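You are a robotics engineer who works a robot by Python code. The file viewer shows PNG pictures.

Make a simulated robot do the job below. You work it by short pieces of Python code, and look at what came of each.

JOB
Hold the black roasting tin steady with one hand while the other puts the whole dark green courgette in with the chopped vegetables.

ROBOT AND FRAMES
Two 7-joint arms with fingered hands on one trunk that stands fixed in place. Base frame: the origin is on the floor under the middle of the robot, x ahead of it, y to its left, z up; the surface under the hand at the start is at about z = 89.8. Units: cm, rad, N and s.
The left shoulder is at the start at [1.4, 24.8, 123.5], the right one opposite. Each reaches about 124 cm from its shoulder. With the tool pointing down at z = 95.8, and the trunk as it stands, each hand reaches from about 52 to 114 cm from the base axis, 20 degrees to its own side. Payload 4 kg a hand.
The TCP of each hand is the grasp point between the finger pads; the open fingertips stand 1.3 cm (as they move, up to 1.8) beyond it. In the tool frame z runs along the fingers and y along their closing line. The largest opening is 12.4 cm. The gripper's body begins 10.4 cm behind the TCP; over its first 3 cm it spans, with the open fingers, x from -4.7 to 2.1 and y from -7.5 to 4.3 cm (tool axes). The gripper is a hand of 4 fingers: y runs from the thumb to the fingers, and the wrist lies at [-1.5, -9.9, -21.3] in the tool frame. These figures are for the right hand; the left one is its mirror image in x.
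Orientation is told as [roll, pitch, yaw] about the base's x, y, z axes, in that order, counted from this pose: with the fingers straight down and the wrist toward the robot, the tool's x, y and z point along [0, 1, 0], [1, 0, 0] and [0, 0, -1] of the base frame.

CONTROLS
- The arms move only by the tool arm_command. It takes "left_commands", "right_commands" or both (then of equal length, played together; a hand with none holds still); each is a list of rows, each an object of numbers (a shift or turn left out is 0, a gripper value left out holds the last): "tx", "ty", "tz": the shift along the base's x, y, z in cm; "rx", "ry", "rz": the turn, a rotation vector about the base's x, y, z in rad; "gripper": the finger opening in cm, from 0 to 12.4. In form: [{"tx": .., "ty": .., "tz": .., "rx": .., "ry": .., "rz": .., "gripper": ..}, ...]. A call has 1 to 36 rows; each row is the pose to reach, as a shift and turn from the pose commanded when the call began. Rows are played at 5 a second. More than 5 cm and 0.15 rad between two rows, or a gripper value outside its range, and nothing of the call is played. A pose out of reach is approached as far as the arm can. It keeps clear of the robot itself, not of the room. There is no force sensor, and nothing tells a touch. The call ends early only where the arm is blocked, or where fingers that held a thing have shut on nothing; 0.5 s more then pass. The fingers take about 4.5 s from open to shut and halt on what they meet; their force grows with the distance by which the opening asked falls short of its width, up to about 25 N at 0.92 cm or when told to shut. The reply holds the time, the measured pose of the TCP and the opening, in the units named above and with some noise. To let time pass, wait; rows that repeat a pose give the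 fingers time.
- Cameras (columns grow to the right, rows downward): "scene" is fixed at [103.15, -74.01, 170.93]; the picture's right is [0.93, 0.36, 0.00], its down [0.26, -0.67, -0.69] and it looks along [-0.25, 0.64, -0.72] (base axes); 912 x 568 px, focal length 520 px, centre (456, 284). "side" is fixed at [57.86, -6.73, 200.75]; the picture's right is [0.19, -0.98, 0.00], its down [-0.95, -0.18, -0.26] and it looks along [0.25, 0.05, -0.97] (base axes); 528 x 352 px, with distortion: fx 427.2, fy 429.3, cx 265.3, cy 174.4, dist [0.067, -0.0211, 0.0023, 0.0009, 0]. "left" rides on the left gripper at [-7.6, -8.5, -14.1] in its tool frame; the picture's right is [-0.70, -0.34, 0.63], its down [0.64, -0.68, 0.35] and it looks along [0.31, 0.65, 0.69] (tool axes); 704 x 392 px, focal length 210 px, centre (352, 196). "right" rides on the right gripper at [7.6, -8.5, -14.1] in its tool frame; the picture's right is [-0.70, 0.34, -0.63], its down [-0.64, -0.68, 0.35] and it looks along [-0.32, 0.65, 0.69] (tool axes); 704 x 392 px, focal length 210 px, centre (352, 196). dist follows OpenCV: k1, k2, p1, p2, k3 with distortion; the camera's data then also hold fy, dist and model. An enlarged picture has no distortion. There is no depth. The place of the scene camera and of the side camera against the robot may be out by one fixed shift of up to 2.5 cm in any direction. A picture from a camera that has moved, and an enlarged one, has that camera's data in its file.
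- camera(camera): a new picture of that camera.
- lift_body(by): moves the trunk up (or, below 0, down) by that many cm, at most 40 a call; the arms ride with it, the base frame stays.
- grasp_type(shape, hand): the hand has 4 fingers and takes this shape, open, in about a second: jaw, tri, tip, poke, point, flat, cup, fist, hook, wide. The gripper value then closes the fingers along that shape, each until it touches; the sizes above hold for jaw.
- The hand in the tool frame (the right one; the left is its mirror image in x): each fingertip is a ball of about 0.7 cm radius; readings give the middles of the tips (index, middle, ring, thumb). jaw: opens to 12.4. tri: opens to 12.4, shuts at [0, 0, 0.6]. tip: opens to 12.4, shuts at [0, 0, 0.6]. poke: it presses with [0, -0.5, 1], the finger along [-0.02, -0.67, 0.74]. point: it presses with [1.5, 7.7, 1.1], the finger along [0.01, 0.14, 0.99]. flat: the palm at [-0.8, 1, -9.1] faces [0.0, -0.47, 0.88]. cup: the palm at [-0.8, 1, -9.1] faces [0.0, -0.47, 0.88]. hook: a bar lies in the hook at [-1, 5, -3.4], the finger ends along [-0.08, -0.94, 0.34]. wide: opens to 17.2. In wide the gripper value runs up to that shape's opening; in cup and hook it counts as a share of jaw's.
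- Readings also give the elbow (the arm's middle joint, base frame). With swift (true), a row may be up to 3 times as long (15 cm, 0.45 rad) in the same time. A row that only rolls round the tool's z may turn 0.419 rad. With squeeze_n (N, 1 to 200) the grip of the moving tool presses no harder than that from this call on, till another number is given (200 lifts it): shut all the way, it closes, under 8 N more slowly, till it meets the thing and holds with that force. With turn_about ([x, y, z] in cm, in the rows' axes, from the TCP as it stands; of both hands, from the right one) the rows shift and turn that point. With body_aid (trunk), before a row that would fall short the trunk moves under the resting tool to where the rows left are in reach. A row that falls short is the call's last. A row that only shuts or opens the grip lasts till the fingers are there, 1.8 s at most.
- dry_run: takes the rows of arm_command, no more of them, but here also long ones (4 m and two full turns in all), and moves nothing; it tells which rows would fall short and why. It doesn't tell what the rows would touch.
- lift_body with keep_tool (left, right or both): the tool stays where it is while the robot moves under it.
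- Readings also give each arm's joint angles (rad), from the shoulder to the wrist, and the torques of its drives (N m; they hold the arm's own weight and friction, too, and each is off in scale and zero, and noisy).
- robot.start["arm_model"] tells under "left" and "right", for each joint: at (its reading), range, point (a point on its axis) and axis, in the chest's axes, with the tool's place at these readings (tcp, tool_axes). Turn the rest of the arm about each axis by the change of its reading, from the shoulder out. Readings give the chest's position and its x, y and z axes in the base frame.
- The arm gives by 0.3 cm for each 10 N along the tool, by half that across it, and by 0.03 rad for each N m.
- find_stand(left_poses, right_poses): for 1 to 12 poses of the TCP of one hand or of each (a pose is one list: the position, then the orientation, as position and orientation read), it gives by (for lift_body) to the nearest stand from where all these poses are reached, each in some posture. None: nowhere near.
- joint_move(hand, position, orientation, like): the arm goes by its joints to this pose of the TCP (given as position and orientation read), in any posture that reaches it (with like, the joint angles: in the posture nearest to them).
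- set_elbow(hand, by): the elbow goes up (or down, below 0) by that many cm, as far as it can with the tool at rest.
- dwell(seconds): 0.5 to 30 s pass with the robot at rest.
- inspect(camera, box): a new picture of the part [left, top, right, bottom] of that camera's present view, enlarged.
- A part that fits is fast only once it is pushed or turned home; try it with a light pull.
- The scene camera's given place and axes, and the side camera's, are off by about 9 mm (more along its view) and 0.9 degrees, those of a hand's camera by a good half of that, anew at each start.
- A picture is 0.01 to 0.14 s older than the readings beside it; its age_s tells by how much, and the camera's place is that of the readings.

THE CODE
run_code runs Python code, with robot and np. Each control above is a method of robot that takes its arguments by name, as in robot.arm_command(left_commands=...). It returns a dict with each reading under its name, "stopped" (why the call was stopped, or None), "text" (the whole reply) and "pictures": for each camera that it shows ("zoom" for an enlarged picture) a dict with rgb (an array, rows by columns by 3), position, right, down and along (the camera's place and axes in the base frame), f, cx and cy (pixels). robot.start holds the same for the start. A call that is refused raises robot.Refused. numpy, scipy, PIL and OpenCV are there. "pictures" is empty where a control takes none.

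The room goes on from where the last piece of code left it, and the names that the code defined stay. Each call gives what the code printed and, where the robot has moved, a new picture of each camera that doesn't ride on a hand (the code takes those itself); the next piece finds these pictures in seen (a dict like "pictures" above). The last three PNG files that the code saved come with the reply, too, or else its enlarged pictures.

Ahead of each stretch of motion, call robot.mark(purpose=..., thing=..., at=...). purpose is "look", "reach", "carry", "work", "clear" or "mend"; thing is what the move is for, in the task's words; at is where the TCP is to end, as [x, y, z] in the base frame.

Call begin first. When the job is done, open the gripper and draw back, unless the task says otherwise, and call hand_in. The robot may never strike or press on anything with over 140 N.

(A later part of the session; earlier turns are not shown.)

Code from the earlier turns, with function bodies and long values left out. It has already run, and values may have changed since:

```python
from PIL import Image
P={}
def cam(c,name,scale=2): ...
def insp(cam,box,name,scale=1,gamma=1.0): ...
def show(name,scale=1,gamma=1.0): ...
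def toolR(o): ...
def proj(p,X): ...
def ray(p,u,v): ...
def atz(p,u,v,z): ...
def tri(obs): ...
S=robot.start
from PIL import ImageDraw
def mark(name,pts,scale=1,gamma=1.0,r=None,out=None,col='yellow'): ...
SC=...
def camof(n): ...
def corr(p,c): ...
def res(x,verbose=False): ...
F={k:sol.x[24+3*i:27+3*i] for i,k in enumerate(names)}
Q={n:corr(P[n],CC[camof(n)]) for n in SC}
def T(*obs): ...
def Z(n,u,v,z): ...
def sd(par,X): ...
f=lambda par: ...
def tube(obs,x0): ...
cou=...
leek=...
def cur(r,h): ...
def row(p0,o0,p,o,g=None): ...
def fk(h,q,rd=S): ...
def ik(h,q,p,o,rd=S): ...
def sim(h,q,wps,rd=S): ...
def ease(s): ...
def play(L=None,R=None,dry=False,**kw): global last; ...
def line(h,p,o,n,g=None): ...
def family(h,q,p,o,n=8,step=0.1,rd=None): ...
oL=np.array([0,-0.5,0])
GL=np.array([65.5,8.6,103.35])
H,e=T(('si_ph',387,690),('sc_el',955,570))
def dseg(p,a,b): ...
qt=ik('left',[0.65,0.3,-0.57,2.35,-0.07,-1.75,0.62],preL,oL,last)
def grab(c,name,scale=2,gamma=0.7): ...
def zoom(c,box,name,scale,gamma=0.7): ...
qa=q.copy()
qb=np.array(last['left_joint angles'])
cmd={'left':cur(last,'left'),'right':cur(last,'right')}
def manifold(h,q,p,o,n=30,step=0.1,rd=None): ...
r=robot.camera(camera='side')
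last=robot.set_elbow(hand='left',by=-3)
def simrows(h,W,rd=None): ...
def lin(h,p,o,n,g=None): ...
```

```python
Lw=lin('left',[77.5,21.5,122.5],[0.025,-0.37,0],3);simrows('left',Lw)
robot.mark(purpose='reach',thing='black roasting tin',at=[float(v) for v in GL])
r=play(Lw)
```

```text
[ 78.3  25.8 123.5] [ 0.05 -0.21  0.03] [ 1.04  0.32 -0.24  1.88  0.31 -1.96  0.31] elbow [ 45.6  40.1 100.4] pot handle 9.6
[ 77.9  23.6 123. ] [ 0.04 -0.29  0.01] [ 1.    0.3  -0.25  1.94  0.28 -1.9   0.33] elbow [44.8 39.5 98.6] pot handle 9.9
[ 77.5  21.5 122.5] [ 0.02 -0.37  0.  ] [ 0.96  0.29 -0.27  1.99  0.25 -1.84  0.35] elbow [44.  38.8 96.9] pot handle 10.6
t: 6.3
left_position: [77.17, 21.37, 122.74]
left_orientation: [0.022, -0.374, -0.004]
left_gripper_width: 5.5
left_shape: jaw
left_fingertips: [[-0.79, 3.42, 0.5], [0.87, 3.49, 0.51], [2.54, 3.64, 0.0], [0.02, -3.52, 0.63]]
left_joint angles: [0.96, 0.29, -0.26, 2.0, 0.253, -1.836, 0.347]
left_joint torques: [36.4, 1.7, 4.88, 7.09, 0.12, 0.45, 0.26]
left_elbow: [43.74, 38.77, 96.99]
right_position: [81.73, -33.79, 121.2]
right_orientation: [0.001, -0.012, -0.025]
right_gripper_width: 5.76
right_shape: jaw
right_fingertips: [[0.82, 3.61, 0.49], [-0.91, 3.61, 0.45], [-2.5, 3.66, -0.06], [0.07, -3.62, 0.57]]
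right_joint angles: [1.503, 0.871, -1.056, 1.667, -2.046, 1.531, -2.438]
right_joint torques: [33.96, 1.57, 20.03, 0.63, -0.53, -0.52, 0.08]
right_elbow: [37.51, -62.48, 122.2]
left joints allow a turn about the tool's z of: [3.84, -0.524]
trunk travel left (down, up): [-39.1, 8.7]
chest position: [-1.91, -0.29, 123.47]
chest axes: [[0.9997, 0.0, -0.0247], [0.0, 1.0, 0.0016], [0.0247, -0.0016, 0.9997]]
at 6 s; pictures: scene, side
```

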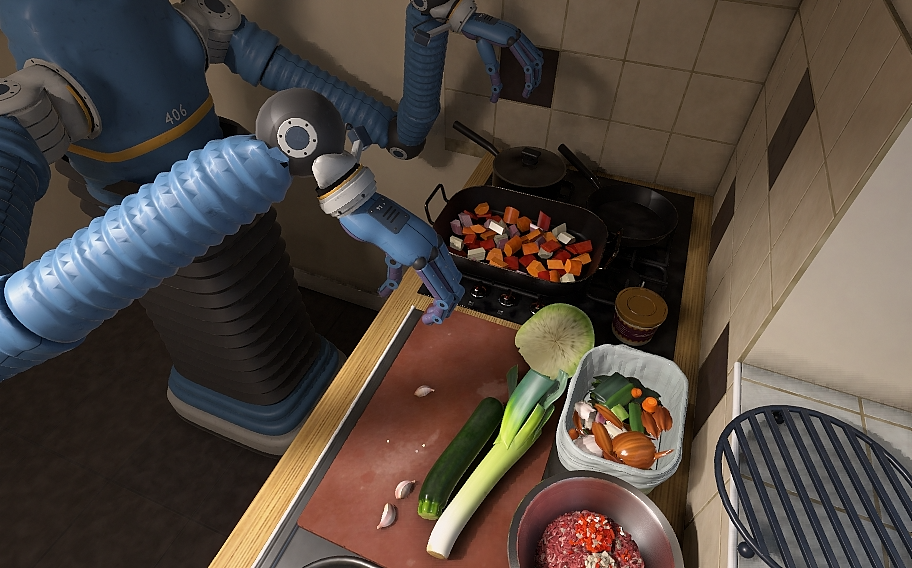

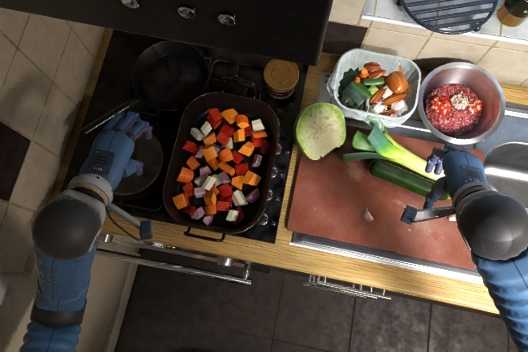

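```python
def camdist(q):
    x,Rm,pts,_=fk('left',q,last);c=x+Rm@np.array([-7.6,-8.5,-14.1]);return round(dseg(c,pts[4],pts[5]),1)
print([camdist(np.array(a)) for a in(S['left_joint angles'],qa,qb,qt,last['left_joint angles'])])
def bez(h,ctrl,o,n,g=None,oend=1.0,ostart=0.0,prof=ease):
    p0,o0=cmd[h];C=[np.array(p0,float)]+[np.array(c,float) for c in ctrl]
    def B(t):
        c=C
        while len(c)>1:c=[a+(b-a)*t for a,b in zip(c,c[1:])]
        return c[0]
    ts=np.linspace(0,1,400);pts=np.array([B(t) for t in ts]);L=np.r_[0,np.cumsum(np.linalg.norm(np.diff(pts,axis=0),axis=1))]
    W=[]
    for i in range(1,n+1):
        s=prof(i/n);W.append((B(np.interp(s*L[-1],L,ts)),o0+(np.array(o)-o0)*np.clip((s-ostart)/(oend-ostart),0,1),g))
    return W
Lw=bez('left',[[72,10,116],[66,8.6,110.5]],[0,-0.5,-0.0],12,oend=0.7);_=simrows('left',Lw+[(GL,oL)])
cmd['right']=(np.array([81.6,-33.5,121.15]),np.array([0,-0.015,-0.024]))
Rw=line('right',[90.2,-36.3,101],[0,-0.15,-0.23],12,5.8)
print(play(Lw,Rw,dry=True)['text'])
```

```text
[np.float64(11.1), np.float64(11.2), np.float64(11.6), np.float64(11.7), np.float64(11.6)]
[ 77.3  21.2 122.3] [ 0.02 -0.37  0.  ] [ 0.96  0.29 -0.27  2.    0.25 -1.84  0.35] elbow [43.9 38.5 96.8] pot handle 10.8
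[ 76.9  20.2 121.8] [ 0.02 -0.38  0.  ] [ 0.94  0.28 -0.28  2.01  0.23 -1.83  0.36] elbow [43.6 38.1 96.2] pot handle 11.2
[ 76.2  18.8 120.9] [ 0.02 -0.4   0.  ] [ 0.92  0.27 -0.3   2.04  0.21 -1.82  0.38] elbow [43.2 37.6 95.2] pot handle 11.8
[ 75.2  17.2 119.8] [ 0.02 -0.42  0.  ] [ 0.9   0.26 -0.32  2.08  0.18 -1.81  0.4 ] elbow [42.5 37.  94. ] pot handle 12.8
[ 74.   15.3 118.6] [ 0.01 -0.44  0.  ] [ 0.87  0.25 -0.35  2.11  0.14 -1.8   0.43] elbow [41.6 36.3 92.6] pot handle 14.1
[ 72.7  13.5 117.1] [ 0.01 -0.46  0.  ] [ 0.83  0.24 -0.38  2.15  0.1  -1.79  0.45] elbow [40.6 35.7 91.1] pot handle 15.6
[ 71.3  11.9 115.6] [ 0.   -0.49  0.  ] [ 0.79  0.23 -0.41  2.2   0.06 -1.77  0.48] elbow [39.4 35.3 89.5] pot handle 17.3
[ 69.8  10.5 114.1] [ 0.  -0.5  0. ] [ 0.76  0.23 -0.44  2.23  0.02 -1.77  0.5 ] elbow [38.2 34.9 88.1] pot handle 18.9
[ 68.3   9.5 112.7] [ 0.  -0.5  0. ] [ 0.73  0.23 -0.47  2.26 -0.01 -1.77  0.51] elbow [37.2 34.7 87. ] pot handle 20.3
[ 67.1   9.  111.6] [ 0.  -0.5  0. ] [ 0.7   0.23 -0.48  2.28 -0.03 -1.78  0.52] elbow [36.2 34.6 86.1] pot handle 21.5
[ 66.3   8.7 110.8] [ 0.  -0.5  0. ] [ 0.69  0.23 -0.5   2.3  -0.04 -1.78  0.53] elbow [35.5 34.7 85.5] pot handle 22.3
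[ 66.    8.6 110.5] [ 0.  -0.5  0. ] [ 0.68  0.23 -0.5   2.31 -0.05 -1.78  0.53] elbow [35.3 34.7 85.3] pot handle 22.5
[ 65.5   8.6 103.4] [ 0.  -0.5  0. ] [ 0.55  0.27 -0.53  2.31 -0.11 -1.65  0.58] elbow [29.5 36.9 81.5] pot handle 25.6
every row is in reach
left fingertips at the last pose, as now bent (base frame): [[69.0, 7.8, 111.9], [69.1, 9.5, 112.0], [68.9, 11.1, 112.4], [62.9, 8.6, 108.5]]
right fingertips at the last pose, as now bent (base frame): [[93.8, -36.4, 101.4], [93.5, -38.1, 101.4], [93.1, -39.6, 101.9], [86.7, -35.6, 100.2]]
at 6 s; pictures: scene, side
```

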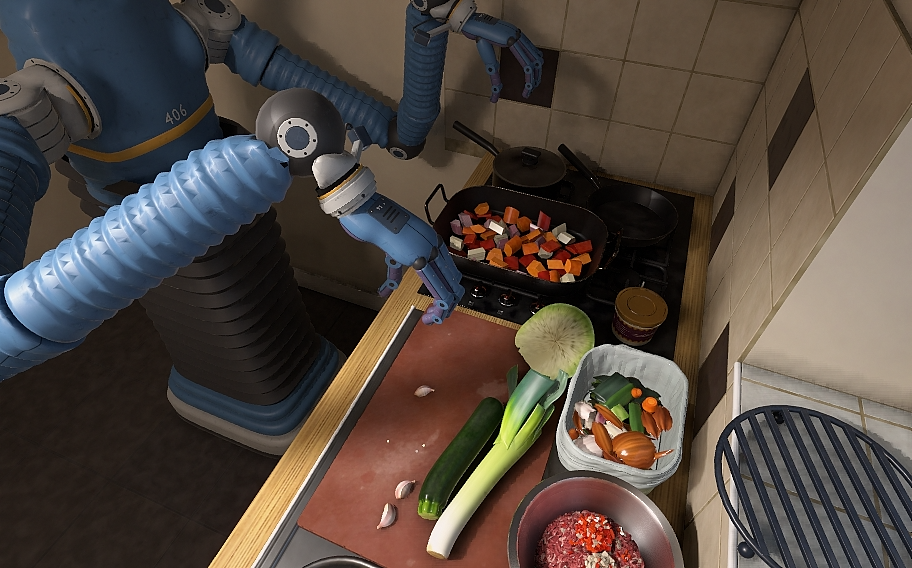

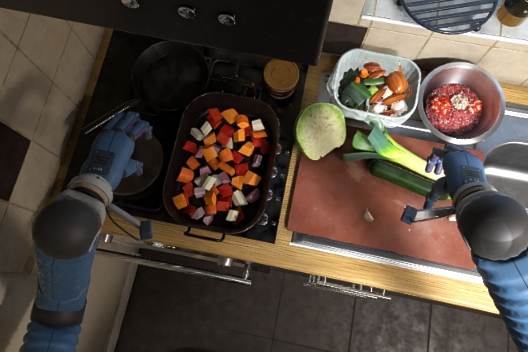

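```python
Lw=bez('left',[[72,10,116],[66,8.6,110.5]],[0,-0.5,-0.0],14,oend=0.7)
Rw=line('right',[90.2,-36.3,101],[0,-0.15,-0.23],14)
robot.mark(purpose='reach',thing='black roasting tin (left hand) and dark green courgette (right hand)',at=[66,8.6,110.5])
r=play(Lw,Rw)
grab('left','L2');grab('right','R2')
zoom('scene',[380,310,560,500],'sc_r2',1.5)
```

```text
t: 10.2
left_position: [65.74, 8.56, 110.78]
left_orientation: [0.001, -0.5, 0.002]
left_gripper_width: 5.5
left_shape: jaw
left_fingertips: [[-0.79, 3.42, 0.5], [0.87, 3.49, 0.51], [2.54, 3.64, 0.0], [0.02, -3.52, 0.63]]
left_joint angles: [0.675, 0.22, -0.496, 2.311, -0.054, -1.777, 0.527]
left_joint torques: [28.53, -2.36, 4.81, 7.72, -0.18, 0.54, 0.25]
left_elbow: [34.95, 34.49, 85.16]
right_position: [90.18, -36.42, 101.4]
right_orientation: [-0.001, -0.15, -0.229]
right_gripper_width: 5.76
right_shape: jaw
right_fingertips: [[0.82, 3.61, 0.49], [-0.91, 3.61, 0.45], [-2.5, 3.66, -0.06], [0.07, -3.62, 0.57]]
right_joint angles: [1.29, 0.843, -1.164, 1.573, -2.407, 1.251, -2.194]
right_joint torques: [35.37, 5.37, 21.14, 2.38, -0.83, -0.43, 0.15]
right_elbow: [37.54, -61.42, 113.74]
left joints allow a turn about the tool's z of: [4.538, -1.047]
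right joints allow a turn about the tool's z of: [5.411, -0.524]
trunk travel left (down, up): [-39.1, 8.7]
chest position: [-1.98, -0.21, 123.35]
chest axes: [[0.9997, 0.0001, -0.0242], [0.0, 1.0, 0.0021], [0.0242, -0.0021, 0.9997]]
sc_r2 (568, 912, 3) {'f': 1555.8, 'cx': 414.1, 'cy': -77.7}
at 10 s; pictures: scene, side, L2.png, R2.png, sc_r2.png
```

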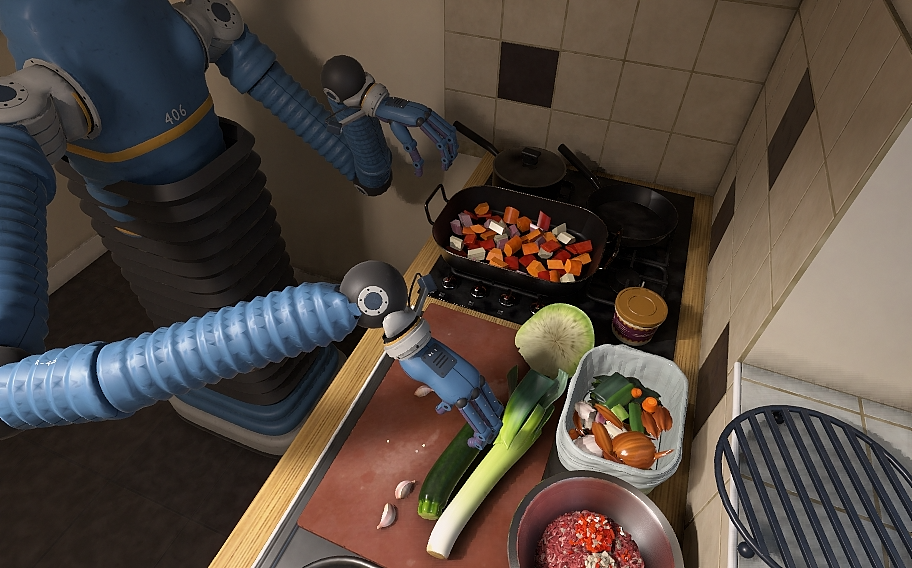

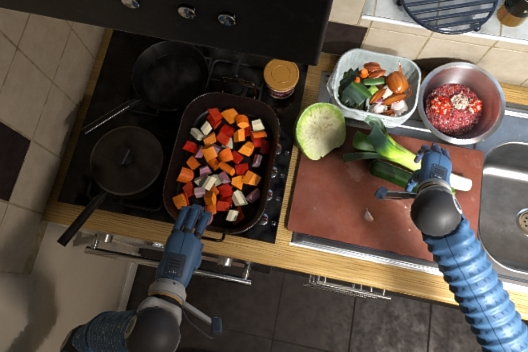

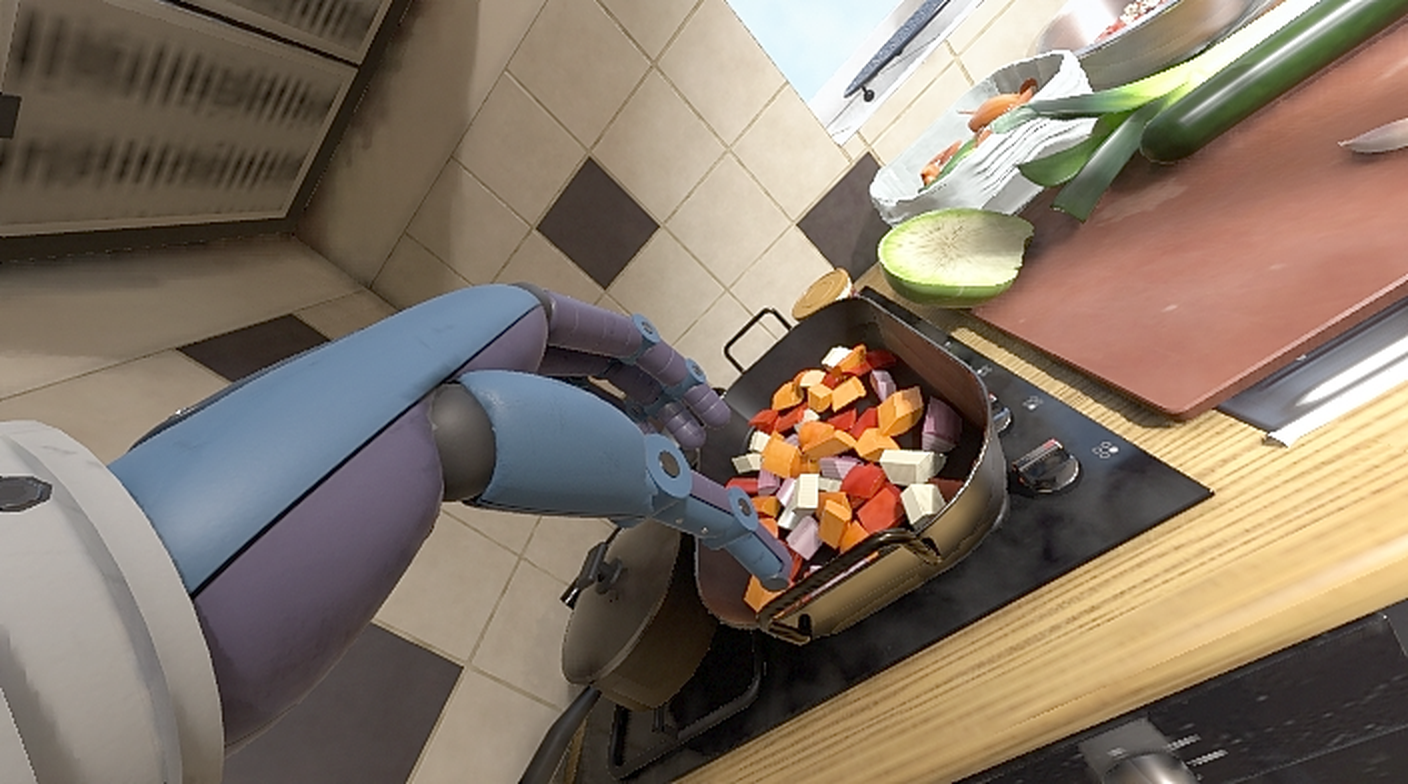

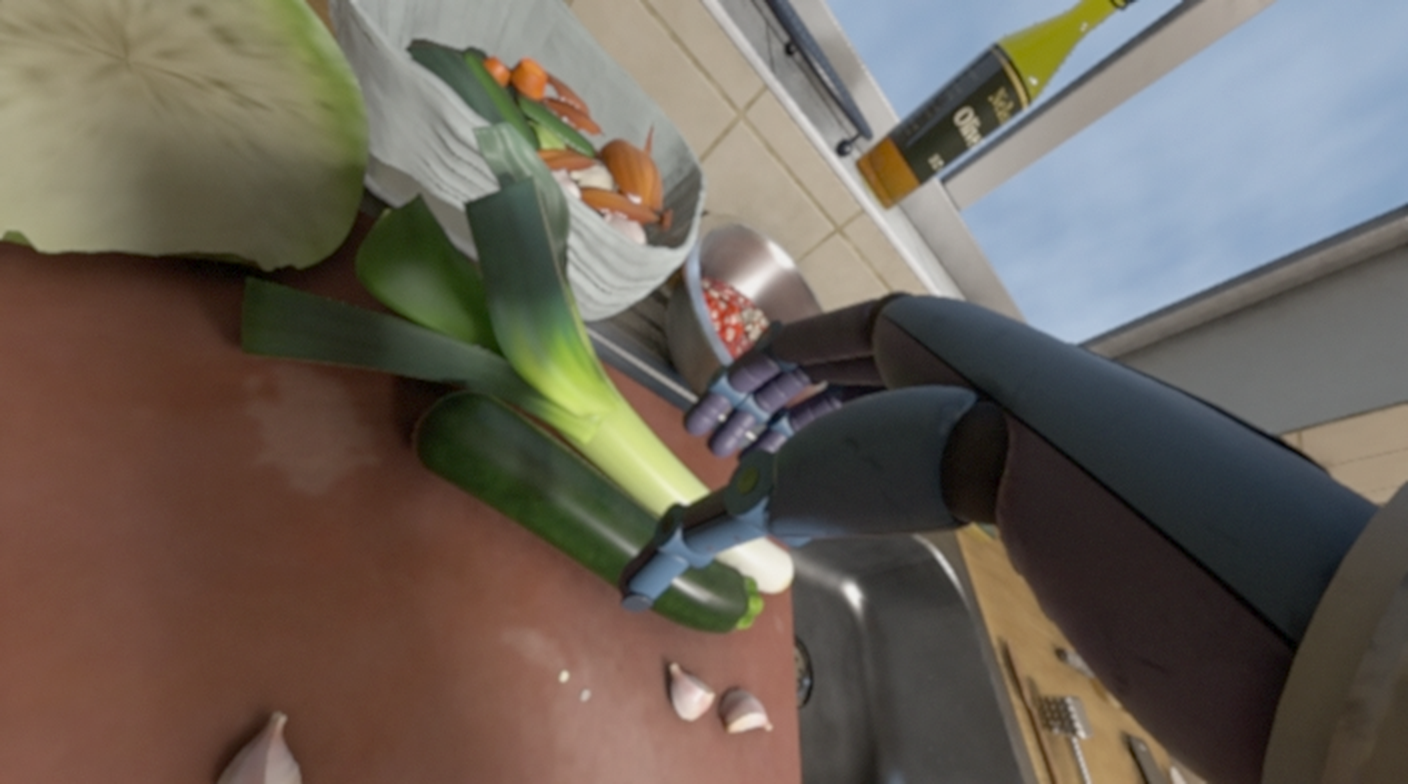

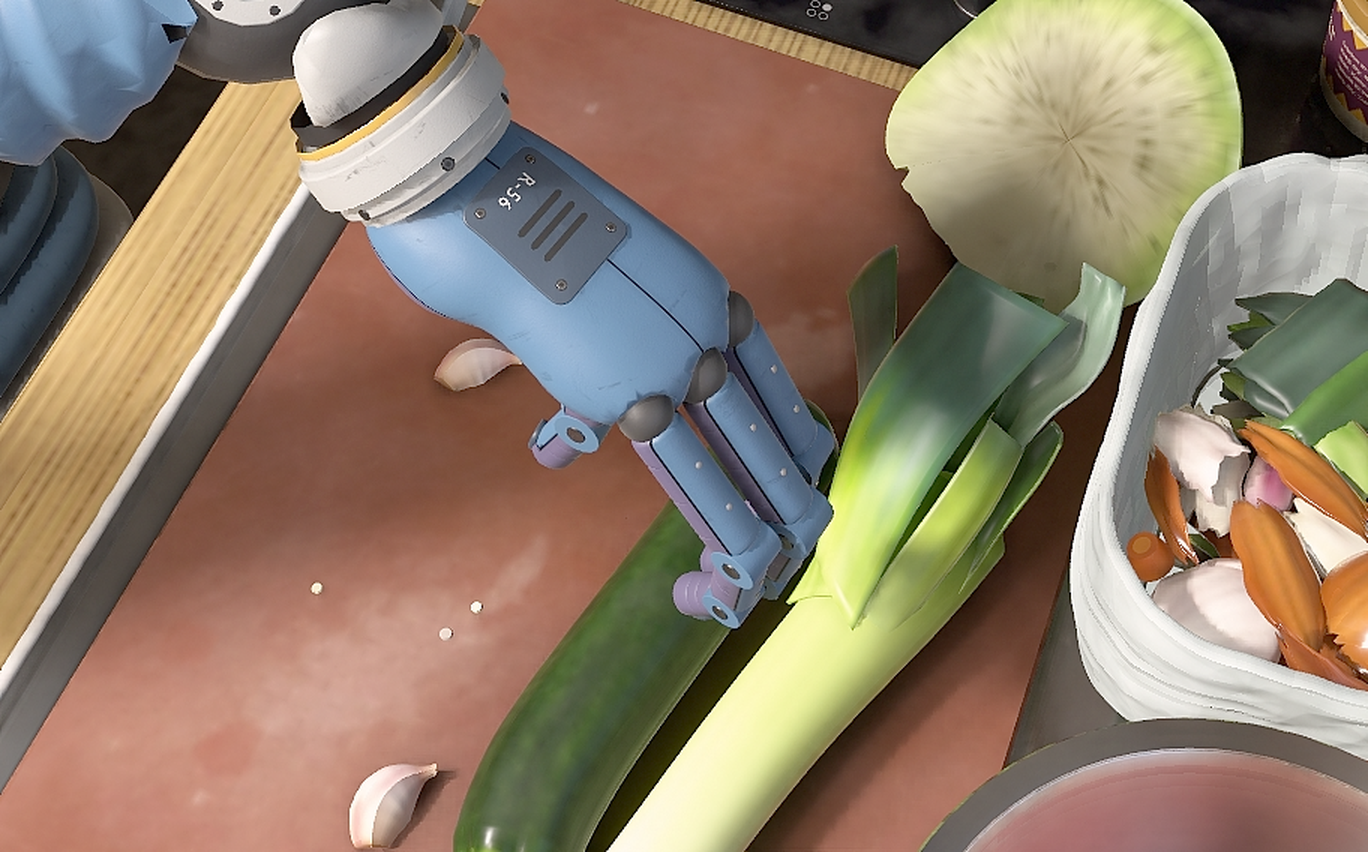

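```python
zoom('scene',[370,100,500,230],'sc_l2',1.5,0.6)
zoom('left',[340,220,520,340],'L2z',2,0.6)
mark_=lambda n,pts,sc,g=0.6,r=None:(P.__setitem__(n+'q',dict(Q[n])),mark(n+'q',[np.array(p,float) for p in pts],sc,g,r,out=n))
mark_('L2z',[[65.5,y,103.5] for y in(6,7.5,9,10.5,12,13)]+[F['hob'],F['i1']],2,0.6,0.45)
zoom('right',[180,160,420,380],'R2z',2,0.7)
def cpt(par,y):
    t=(y+37)/10;return np.array([par[0]+par[1]*t+par[2]*t*t,y,par[3]+par[4]*t])
mark_('R2z',[cpt(cou,y) for y in(-30,-34,-38,-42,-45)],2,0.7,2.14)
print(proj(Q['R2'],[F['crA'],F['crC'],F['gar'],F['gar2']])*2,proj(Q['L2'],[F['hob'],F['i1']])*2)
```

```text
sc_l2 (568, 912, 3) {'f': 2273.8, 'cx': 547.8, 'cy': 803.9}
L2z (392, 704, 3) {'f': 687.8, 'cx': 97.2, 'cy': -78.4}
R2z (392, 704, 3) {'f': 375.2, 'cx': 444.7, 'cy': 64.1}
[[564.299 677.316]
 [585.044 696.417]
 [282.34  716.403]
 [672.594 665.775]] [[1217.153  489.115]
 [1116.887  447.706]]
at 10 s; pictures: sc_l2.png, L2z.png, R2z.png
```

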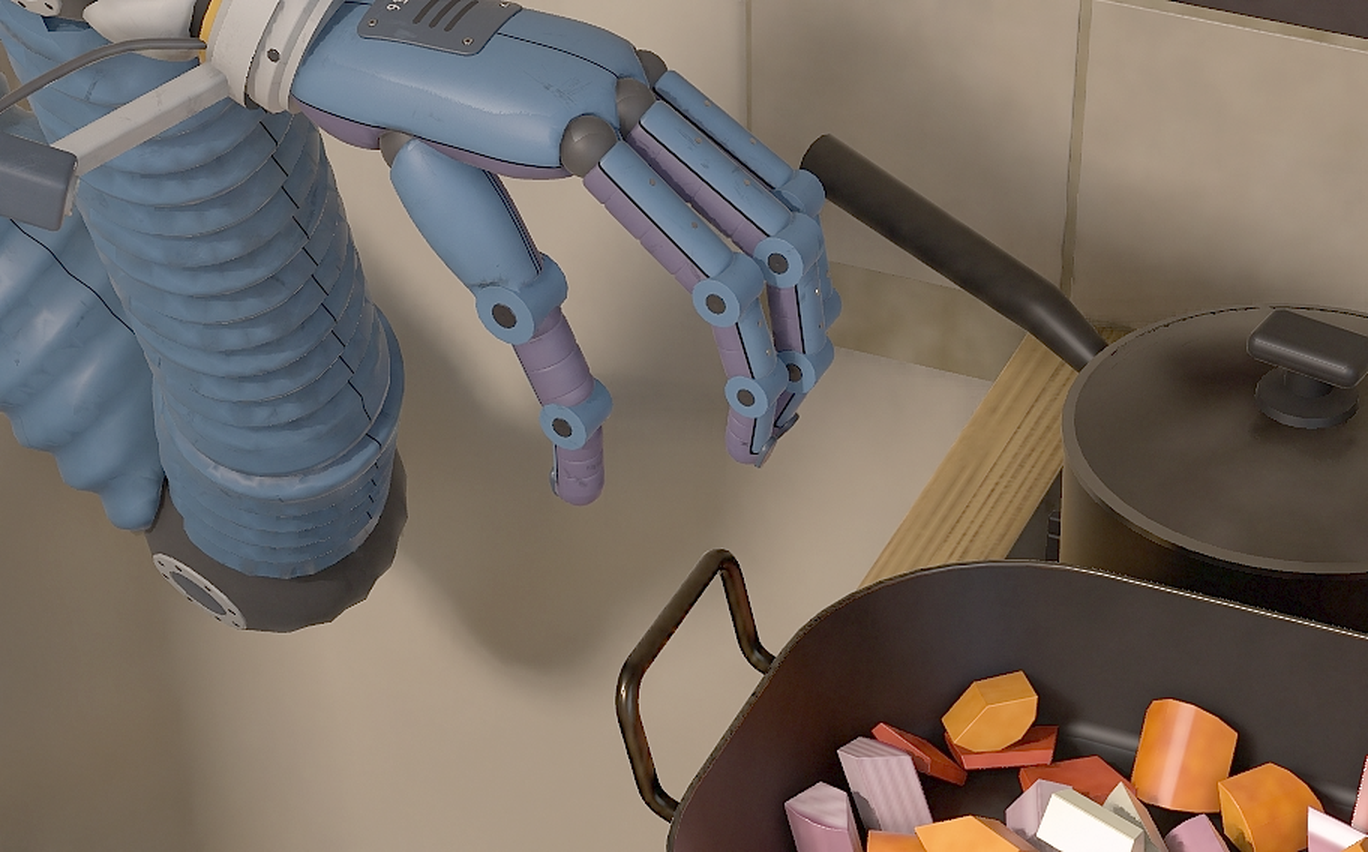

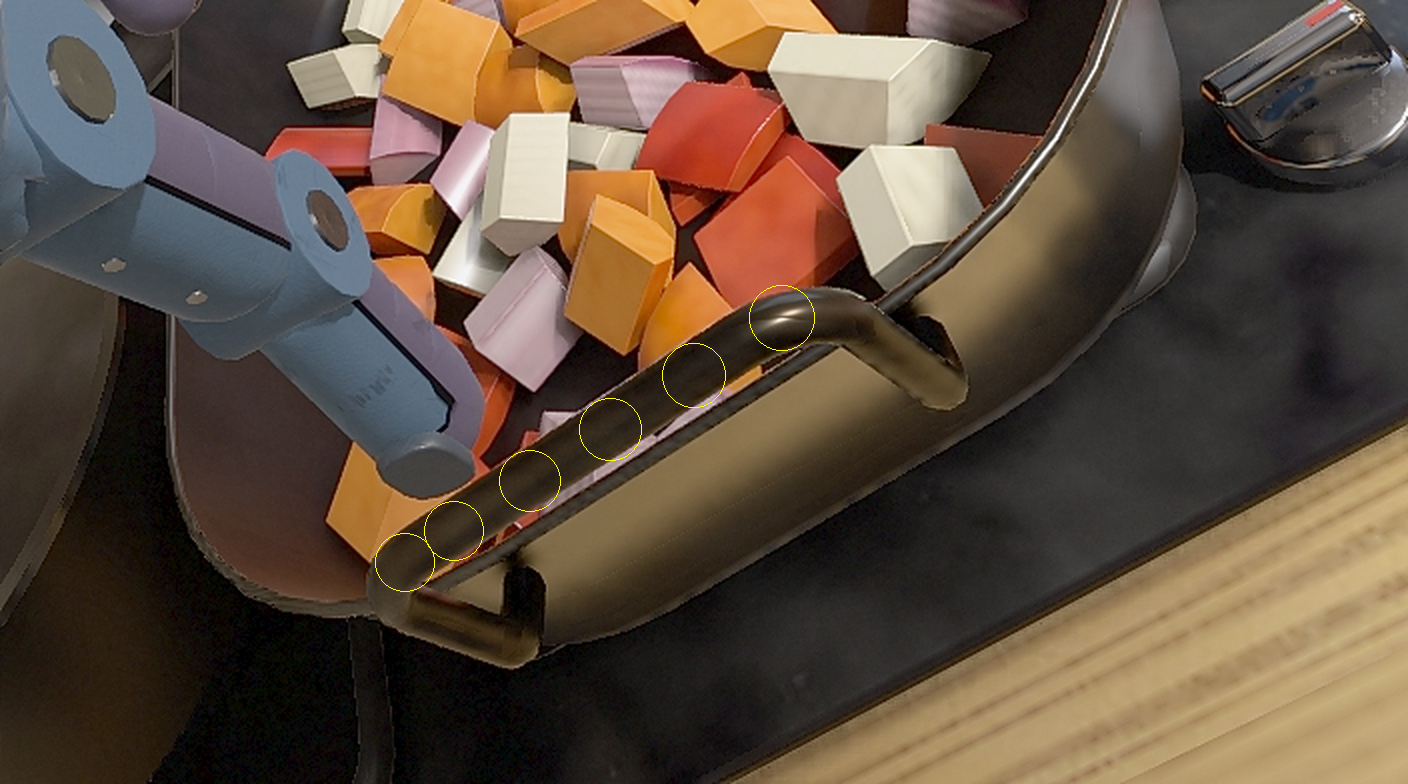

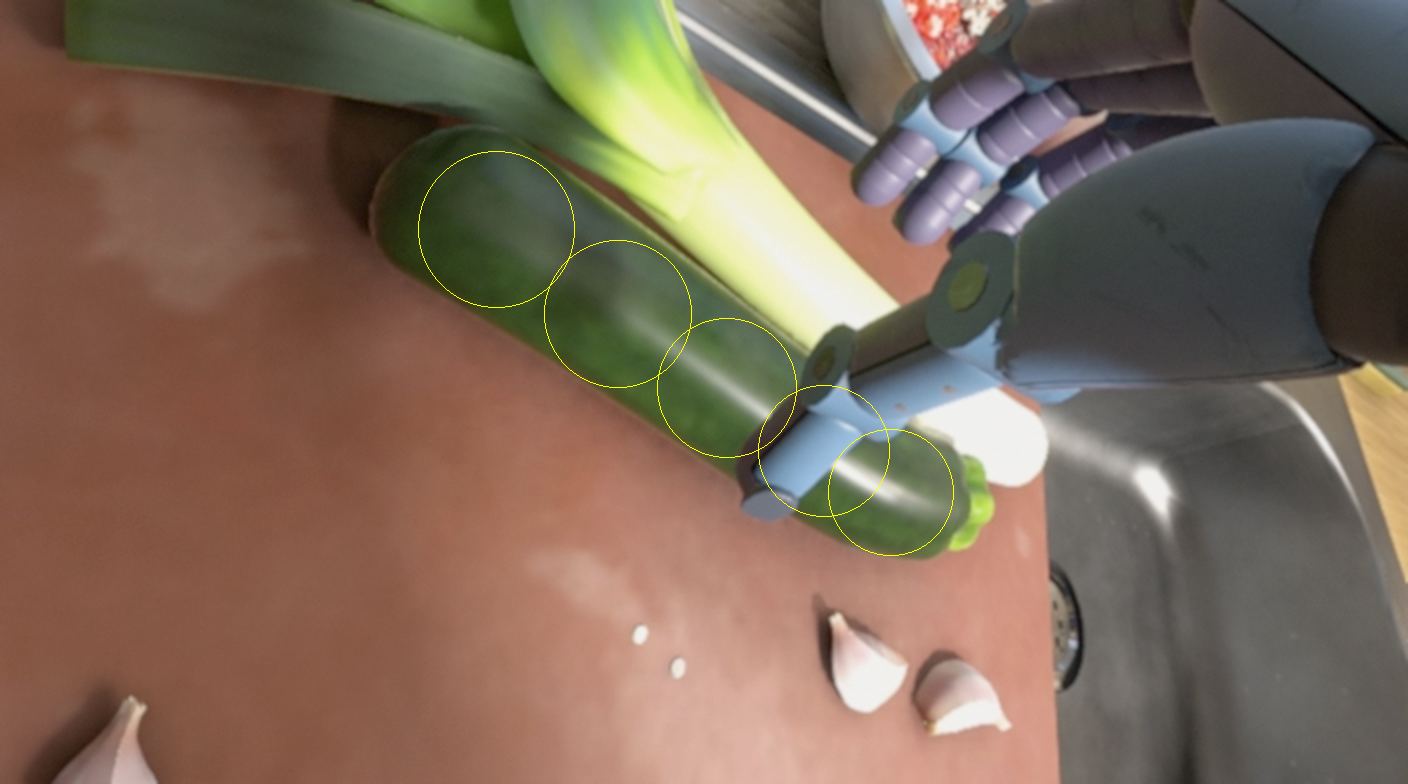

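```python
def aty(n,u,v,y):
    p=Q[n];d=ray(p,u/SC[n],v/SC[n]);return p['position']+d*(y-p['position'][1])/d[1]
pL,oLm=cur(last,'left');RL=toolR(oLm)
for k,u,v,dy in(('iDIP',746,397,-1.65),('iPIP',715,303,-1.85),('mDIP',794,373,0.15),('mPIP',777,262,0.2),('tIP',561,427,-0.85),('ttip',580,481,0),('itip',749,444,-0.79)):
    print(k,(aty('sc_l2',u,v,pL[1]+dy)-pL)@RL)
print((T(('sc_l2',746,397),('L2',694,372))[0]-pL)@RL,(T(('sc_l2',715,303),('L2',646,328))[0]-pL)@RL,(T(('sc_l2',561,427),('L2',744,505))[0]-pL)@RL)
zoom('side',[345,120,495,220],'si_r2',2.5,1.0)
for y in(-34,-35,-36,-37,-38,-39,-40):
    c=cpt(cou,y);ys=np.linspace(-50,-25,200);D=[np.linalg.norm(cpt(leek,a)-c) for a in ys];i=np.argmin(D)
    print(y,c,cpt(leek,ys[i]),round(D[i]-2.14-(1.9+0.197*(ys[i]+37)/10),2))
```

```text
iDIP [-1.656  4.871 -1.402]
iPIP [-1.851  5.582 -4.479]
mDIP [ 0.142  5.554 -0.982]
mPIP [ 0.197  6.769 -4.352]
tIP [-0.842 -2.363 -1.82 ]
ttip [ 0.005 -3.421  0.391]
itip [-0.797  3.562  0.396]
[-1.316  4.658 -1.295] [-1.624  5.423 -4.395] [-0.909 -2.343 -1.82 ]
si_r2 (354, 528, 3) {'f': 1525.1, 'cx': -280.4, 'cy': 192.8}
-34 [ 91.519 -34.     93.378] [ 96.813 -36.055  92.907] 1.64
-35 [ 91.289 -35.     93.393] [ 96.489 -36.935  92.916] 1.53
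-36 [ 91.064 -36.     93.408] [ 96.176 -37.814  92.925] 1.42
-37 [ 90.843 -37.     93.423] [ 95.873 -38.693  92.935] 1.32
-38 [ 90.628 -38.     93.438] [ 95.581 -39.573  92.944] 1.23
-39 [ 90.416 -39.     93.453] [ 95.261 -40.578  92.955] 1.15
-40 [ 90.21  -40.     93.468] [ 94.992 -41.457  92.965] 1.07
at 10 s; pictures: si_r2.png
```

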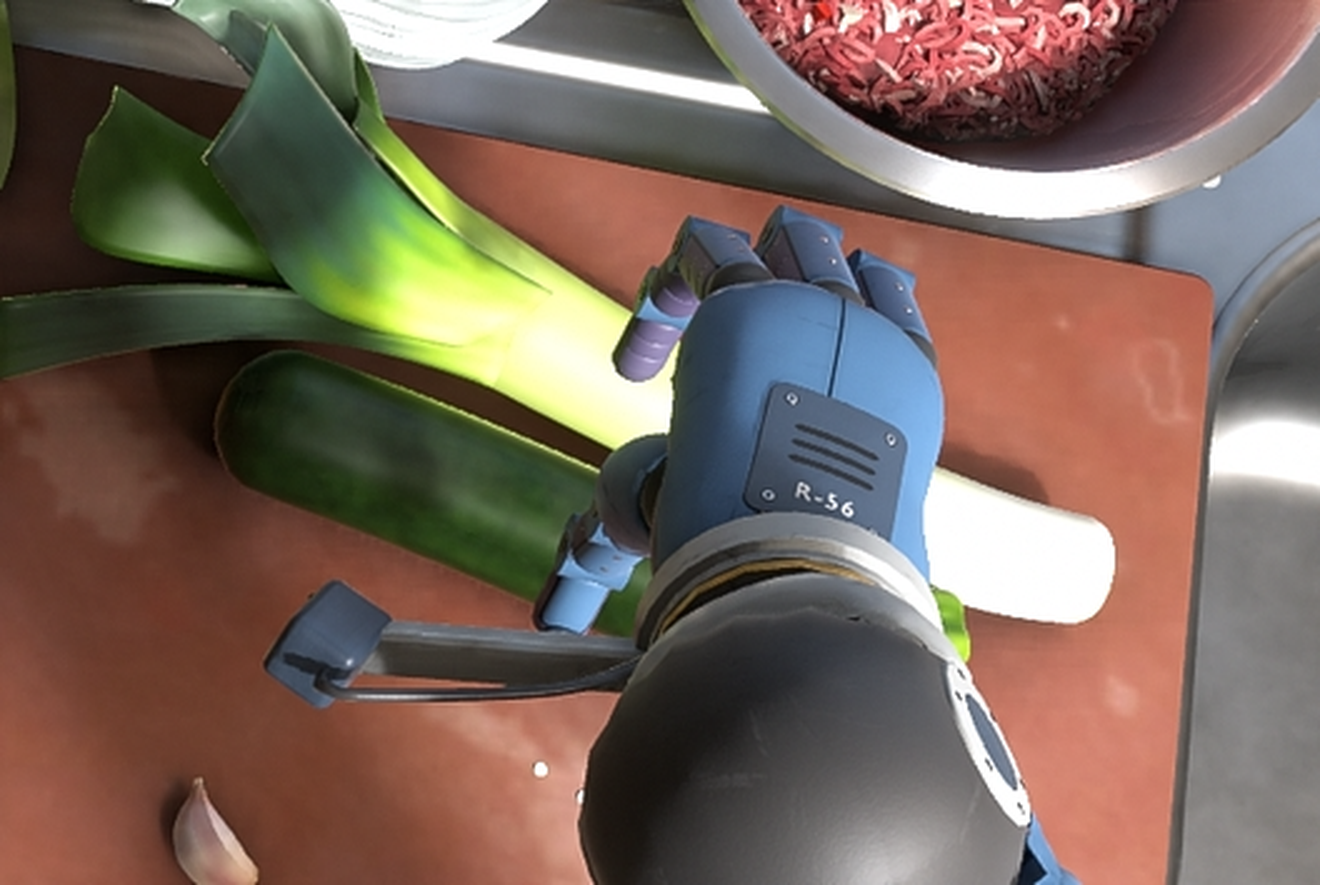

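```python
cmd['left']=(np.array(last['left_position']),np.array([0,-0.5,0.]))
cmd['right']=(np.array(last['right_position']),np.array([0,-0.15,-0.23]))
GL=np.array([65.38,8.6,103.65]);GR=np.array([90.0,-36.07,93.45]);oR=np.array([0,-0.2,-0.23])
Lw=bez('left',[[65.0,8.6,106],GL],oL,10,4.0)
Rw=bez('right',[[90.5,-36.2,96],[90.55,-36.2,94.2],GR],oR,10,None,oend=0.6)
Lw.append((GL,oL,0.0));Rw.append((GR,oR,None))
robot.mark(purpose='reach',thing='black roasting tin (left hand) and dark green courgette (right hand)',at=[float(v) for v in GL])
r=play(Lw,Rw,squeeze_n=15)
zoom('left',[300,170,480,330],'L3z',2,0.6);zoom('right',[200,150,460,350],'R3z',2,0.7)
zoom('scene',[380,130,510,250],'sc_l3',1.5,0.6)
```

```text
t: 14.8
left_position: [65.39, 8.63, 103.74]
left_orientation: [0.001, -0.5, 0.0]
left_gripper_width: 0.45
left_shape: jaw
left_fingertips: [[-0.84, 0.99, 0.66], [0.92, 0.94, 0.48], [2.57, 0.97, 0.03], [-0.05, -0.99, 0.67]]
left_joint angles: [0.545, 0.265, -0.531, 2.309, -0.112, -1.642, 0.571]
left_joint torques: [24.87, -0.52, 4.48, 10.27, 0.17, -0.03, 0.23]
left_elbow: [29.69, 36.98, 81.25]
right_position: [89.95, -36.04, 93.56]
right_orientation: [0.002, -0.199, -0.231]
right_gripper_width: 5.74
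right_shape: jaw
right_fingertips: [[0.82, 3.61, 0.49], [-0.91, 3.61, 0.45], [-2.5, 3.66, -0.06], [0.07, -3.62, 0.57]]
right_joint angles: [1.196, 0.846, -1.196, 1.585, -2.534, 1.143, -2.1]
right_joint torques: [32.84, 7.63, 19.59, 2.27, -0.4, -0.14, 0.04]
right_elbow: [35.95, -61.63, 110.46]
left joints allow a turn about the tool's z of: [4.712, -1.047]
right joints allow a turn about the tool's z of: [5.411, -0.698]
trunk travel left (down, up): [-39.1, 8.7]
chest position: [-2.02, -0.19, 123.36]
chest axes: [[0.9997, 0.0001, -0.0238], [0.0, 1.0, 0.0019], [0.0238, -0.0019, 0.9997]]
L3z (392, 704, 3) {'f': 515.8, 'cx': 258.9, 'cy': 63.7}
R3z (392, 704, 3) {'f': 412.7, 'cx': 395.1, 'cy': 90.2}
sc_l3 (568, 912, 3) {'f': 2463.3, 'cx': 508.1, 'cy': 728.9}
at 15 s; pictures: scene, side, L3z.png, R3z.png, sc_l3.png
```

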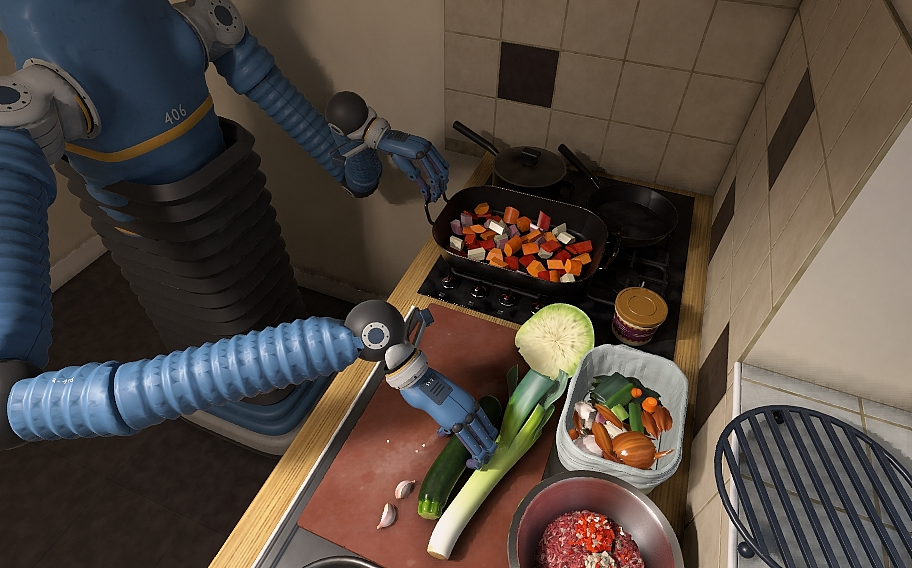

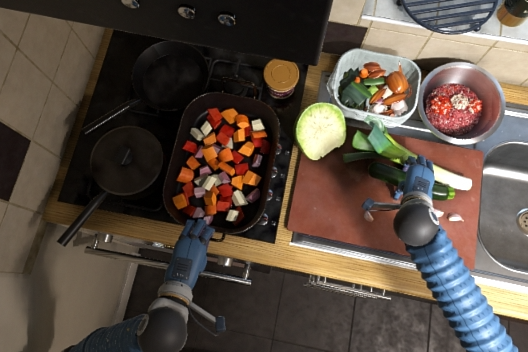

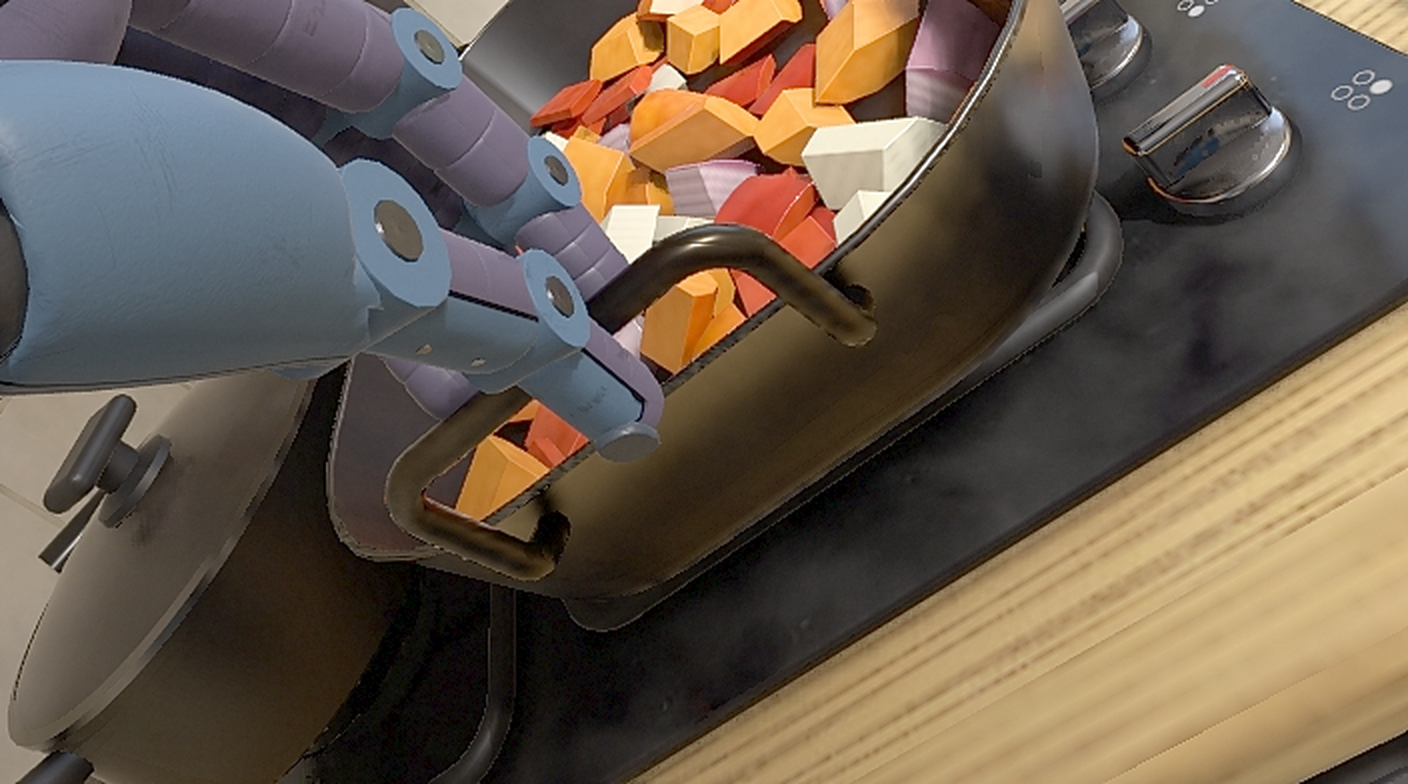

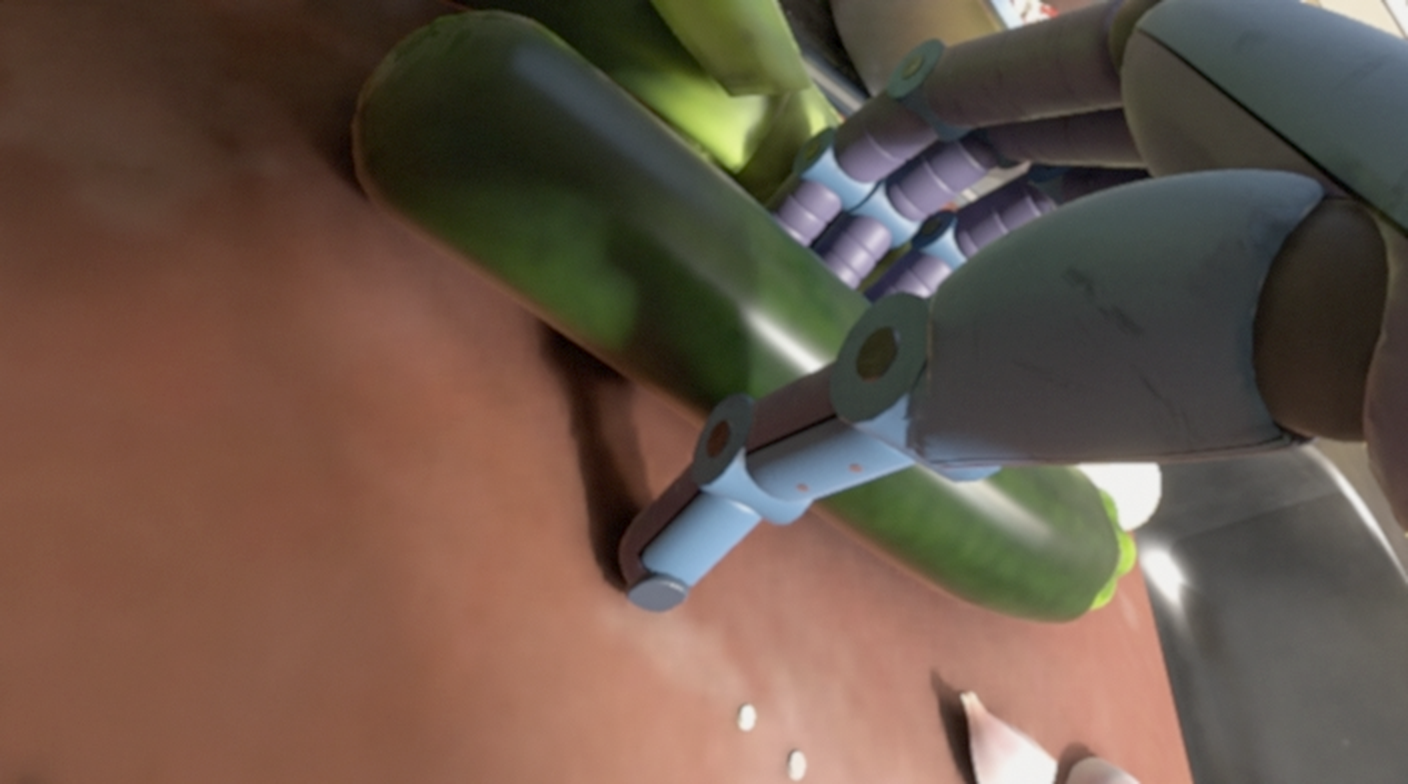

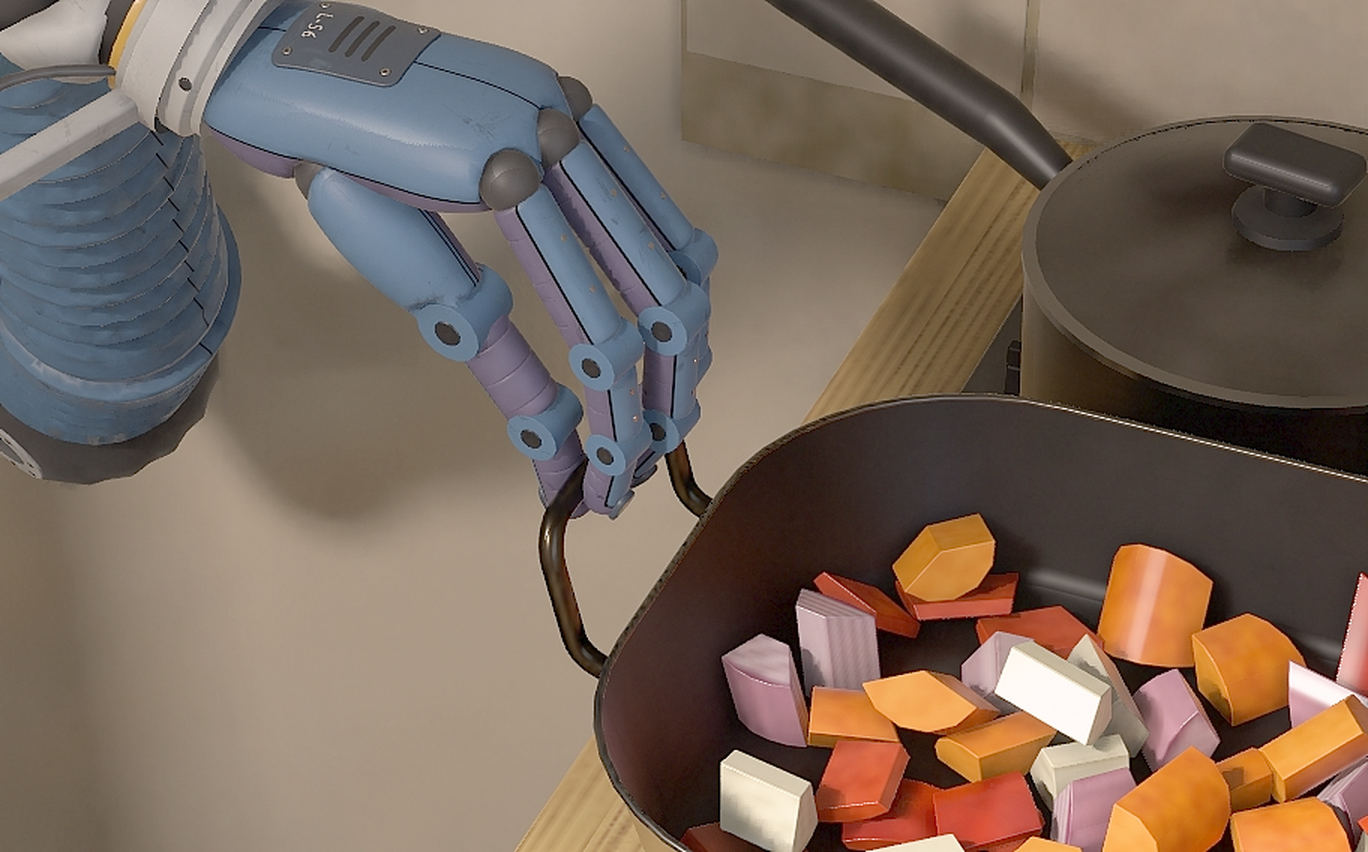

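```python
import cv2
from scipy import ndimage as ndi
zoom('scene',[425,170,625,295],'sc_all',1,1)
zoom('side',[165,115,285,195],'si_mid',1,1)
xs=np.arange(68,102,0.1);ys=np.arange(-3,22,0.1);XX,YY=np.meshgrid(xs,ys,indexing='ij')
def ortho(n,z):
    uv=proj(Q[n],np.c_[XX.ravel(),YY.ravel(),np.full(XX.size,z)]).astype(np.float32)
    u=uv[:,0].reshape(XX.shape);v=uv[:,1].reshape(XX.shape);h,w=P[n]['rgb'].shape[:2]
    return cv2.remap(P[n]['rgb'],u-0.5,v-0.5,cv2.INTER_LINEAR).astype(np.float32)/255,(u>1)&(v>1)&(u<w-1)&(v<h-1)
def sideo(z):
    a,m=ortho('si_near',z);b,_=ortho('si_far',z);return np.where(m[...,None],a,b)
def ncc(a,b,s=4):
    g=lambda x:cv2.GaussianBlur(x,(0,0),s)
    ma,mb=g(a),g(b);c=(g(a*b)-ma*mb).sum(2);va=(g(a*a)-ma*ma).sum(2);vb=(g(b*b)-mb*mb).sum(2)
    return c/np.sqrt((va+1e-3)*(vb+1e-3))
zs=np.arange(93,99.1,0.15);sc=[]
for z in zs:
    a=sideo(z);b=ortho('sc_all',z)[0];c=ortho('L_tin',z)[0];d=ortho('L1',z)[0]
    sc.append(ncc(a,b)+0.7*ncc(a,c)+0.7*ncc(a,d))
sc=np.array(sc);HM=zs[sc.argmax(0)];conf=sc.max(0)
img=sideo(96)[::-1,::-1];im=Image.fromarray((img**0.7*255).astype(np.uint8)).resize((750,1020));d=ImageDraw.Draw(im)
hm=cv2.applyColorMap(((HM-93)/6*255).astype(np.uint8),cv2.COLORMAP_JET)[...,::-1]*(conf>1.6)[...,None]
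im2=Image.fromarray(hm[::-1,::-1].astype(np.uint8)).resize((750,1020));d2=ImageDraw.Draw(im2)
for i in range(10,340,15):
    d.text((0,(339-i)*3),'%.1f'%xs[i],fill='cyan')
    for j in range(10,250,15):
        if i==10:d.text(((249-j)*3-10,1005),'%.1f'%ys[j],fill='cyan')
        if conf[i,j]>1.6:
            d.text(((249-j)*3-10,(339-i)*3-5),'%.1f'%HM[i,j],fill='blue')
o=Image.new('RGB',(1500,1020));o.paste(im,(0,0));o.paste(im2,(750,0));o.save('hm.png')
import os
for f in('sc_all.png','si_mid.png'):os.remove(f)
for yaw in(0.8,0.9,1.0,1.1,-1.0,-1.2):
    print(yaw,play(None,[(GR+[-1,0,13],oR),([85,9.5,108],[0,-0.2,yaw]),([85,9.5,98.5],[0,-0.2,yaw])],dry=True)['text'].split('\n')[0])
```

```text
sc_all (568, 912, 3) {'f': 2364.7, 'cx': 142.5, 'cy': 518.0}
si_mid (354, 528, 3) {'f': 1884.1, 'cx': 441.0, 'cy': 262.0}
0.8 every row is in reach
0.9 every row is in reach
1.0 right hand would fall short: row 2, 3 (row 2: joint 7 at its end (1 is at the shoulder); short by 2.5 cm and 0.07 rad; another posture of the arm reaches the last pose; with body_aid the robot looks for a place from which the rows are in reach)
1.1 right hand would fall short: row 2, 3 (row 2: joint 7 at its end (1 is at the shoulder); short by 6.7 cm and 0.209 rad; another posture of the arm reaches the last pose; with body_aid the robot looks for a place from which the rows are in reach)
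-1.0 every row is in reach
-1.2 every row is in reach
at 15 s; pictures: scene, side, hm.png
```

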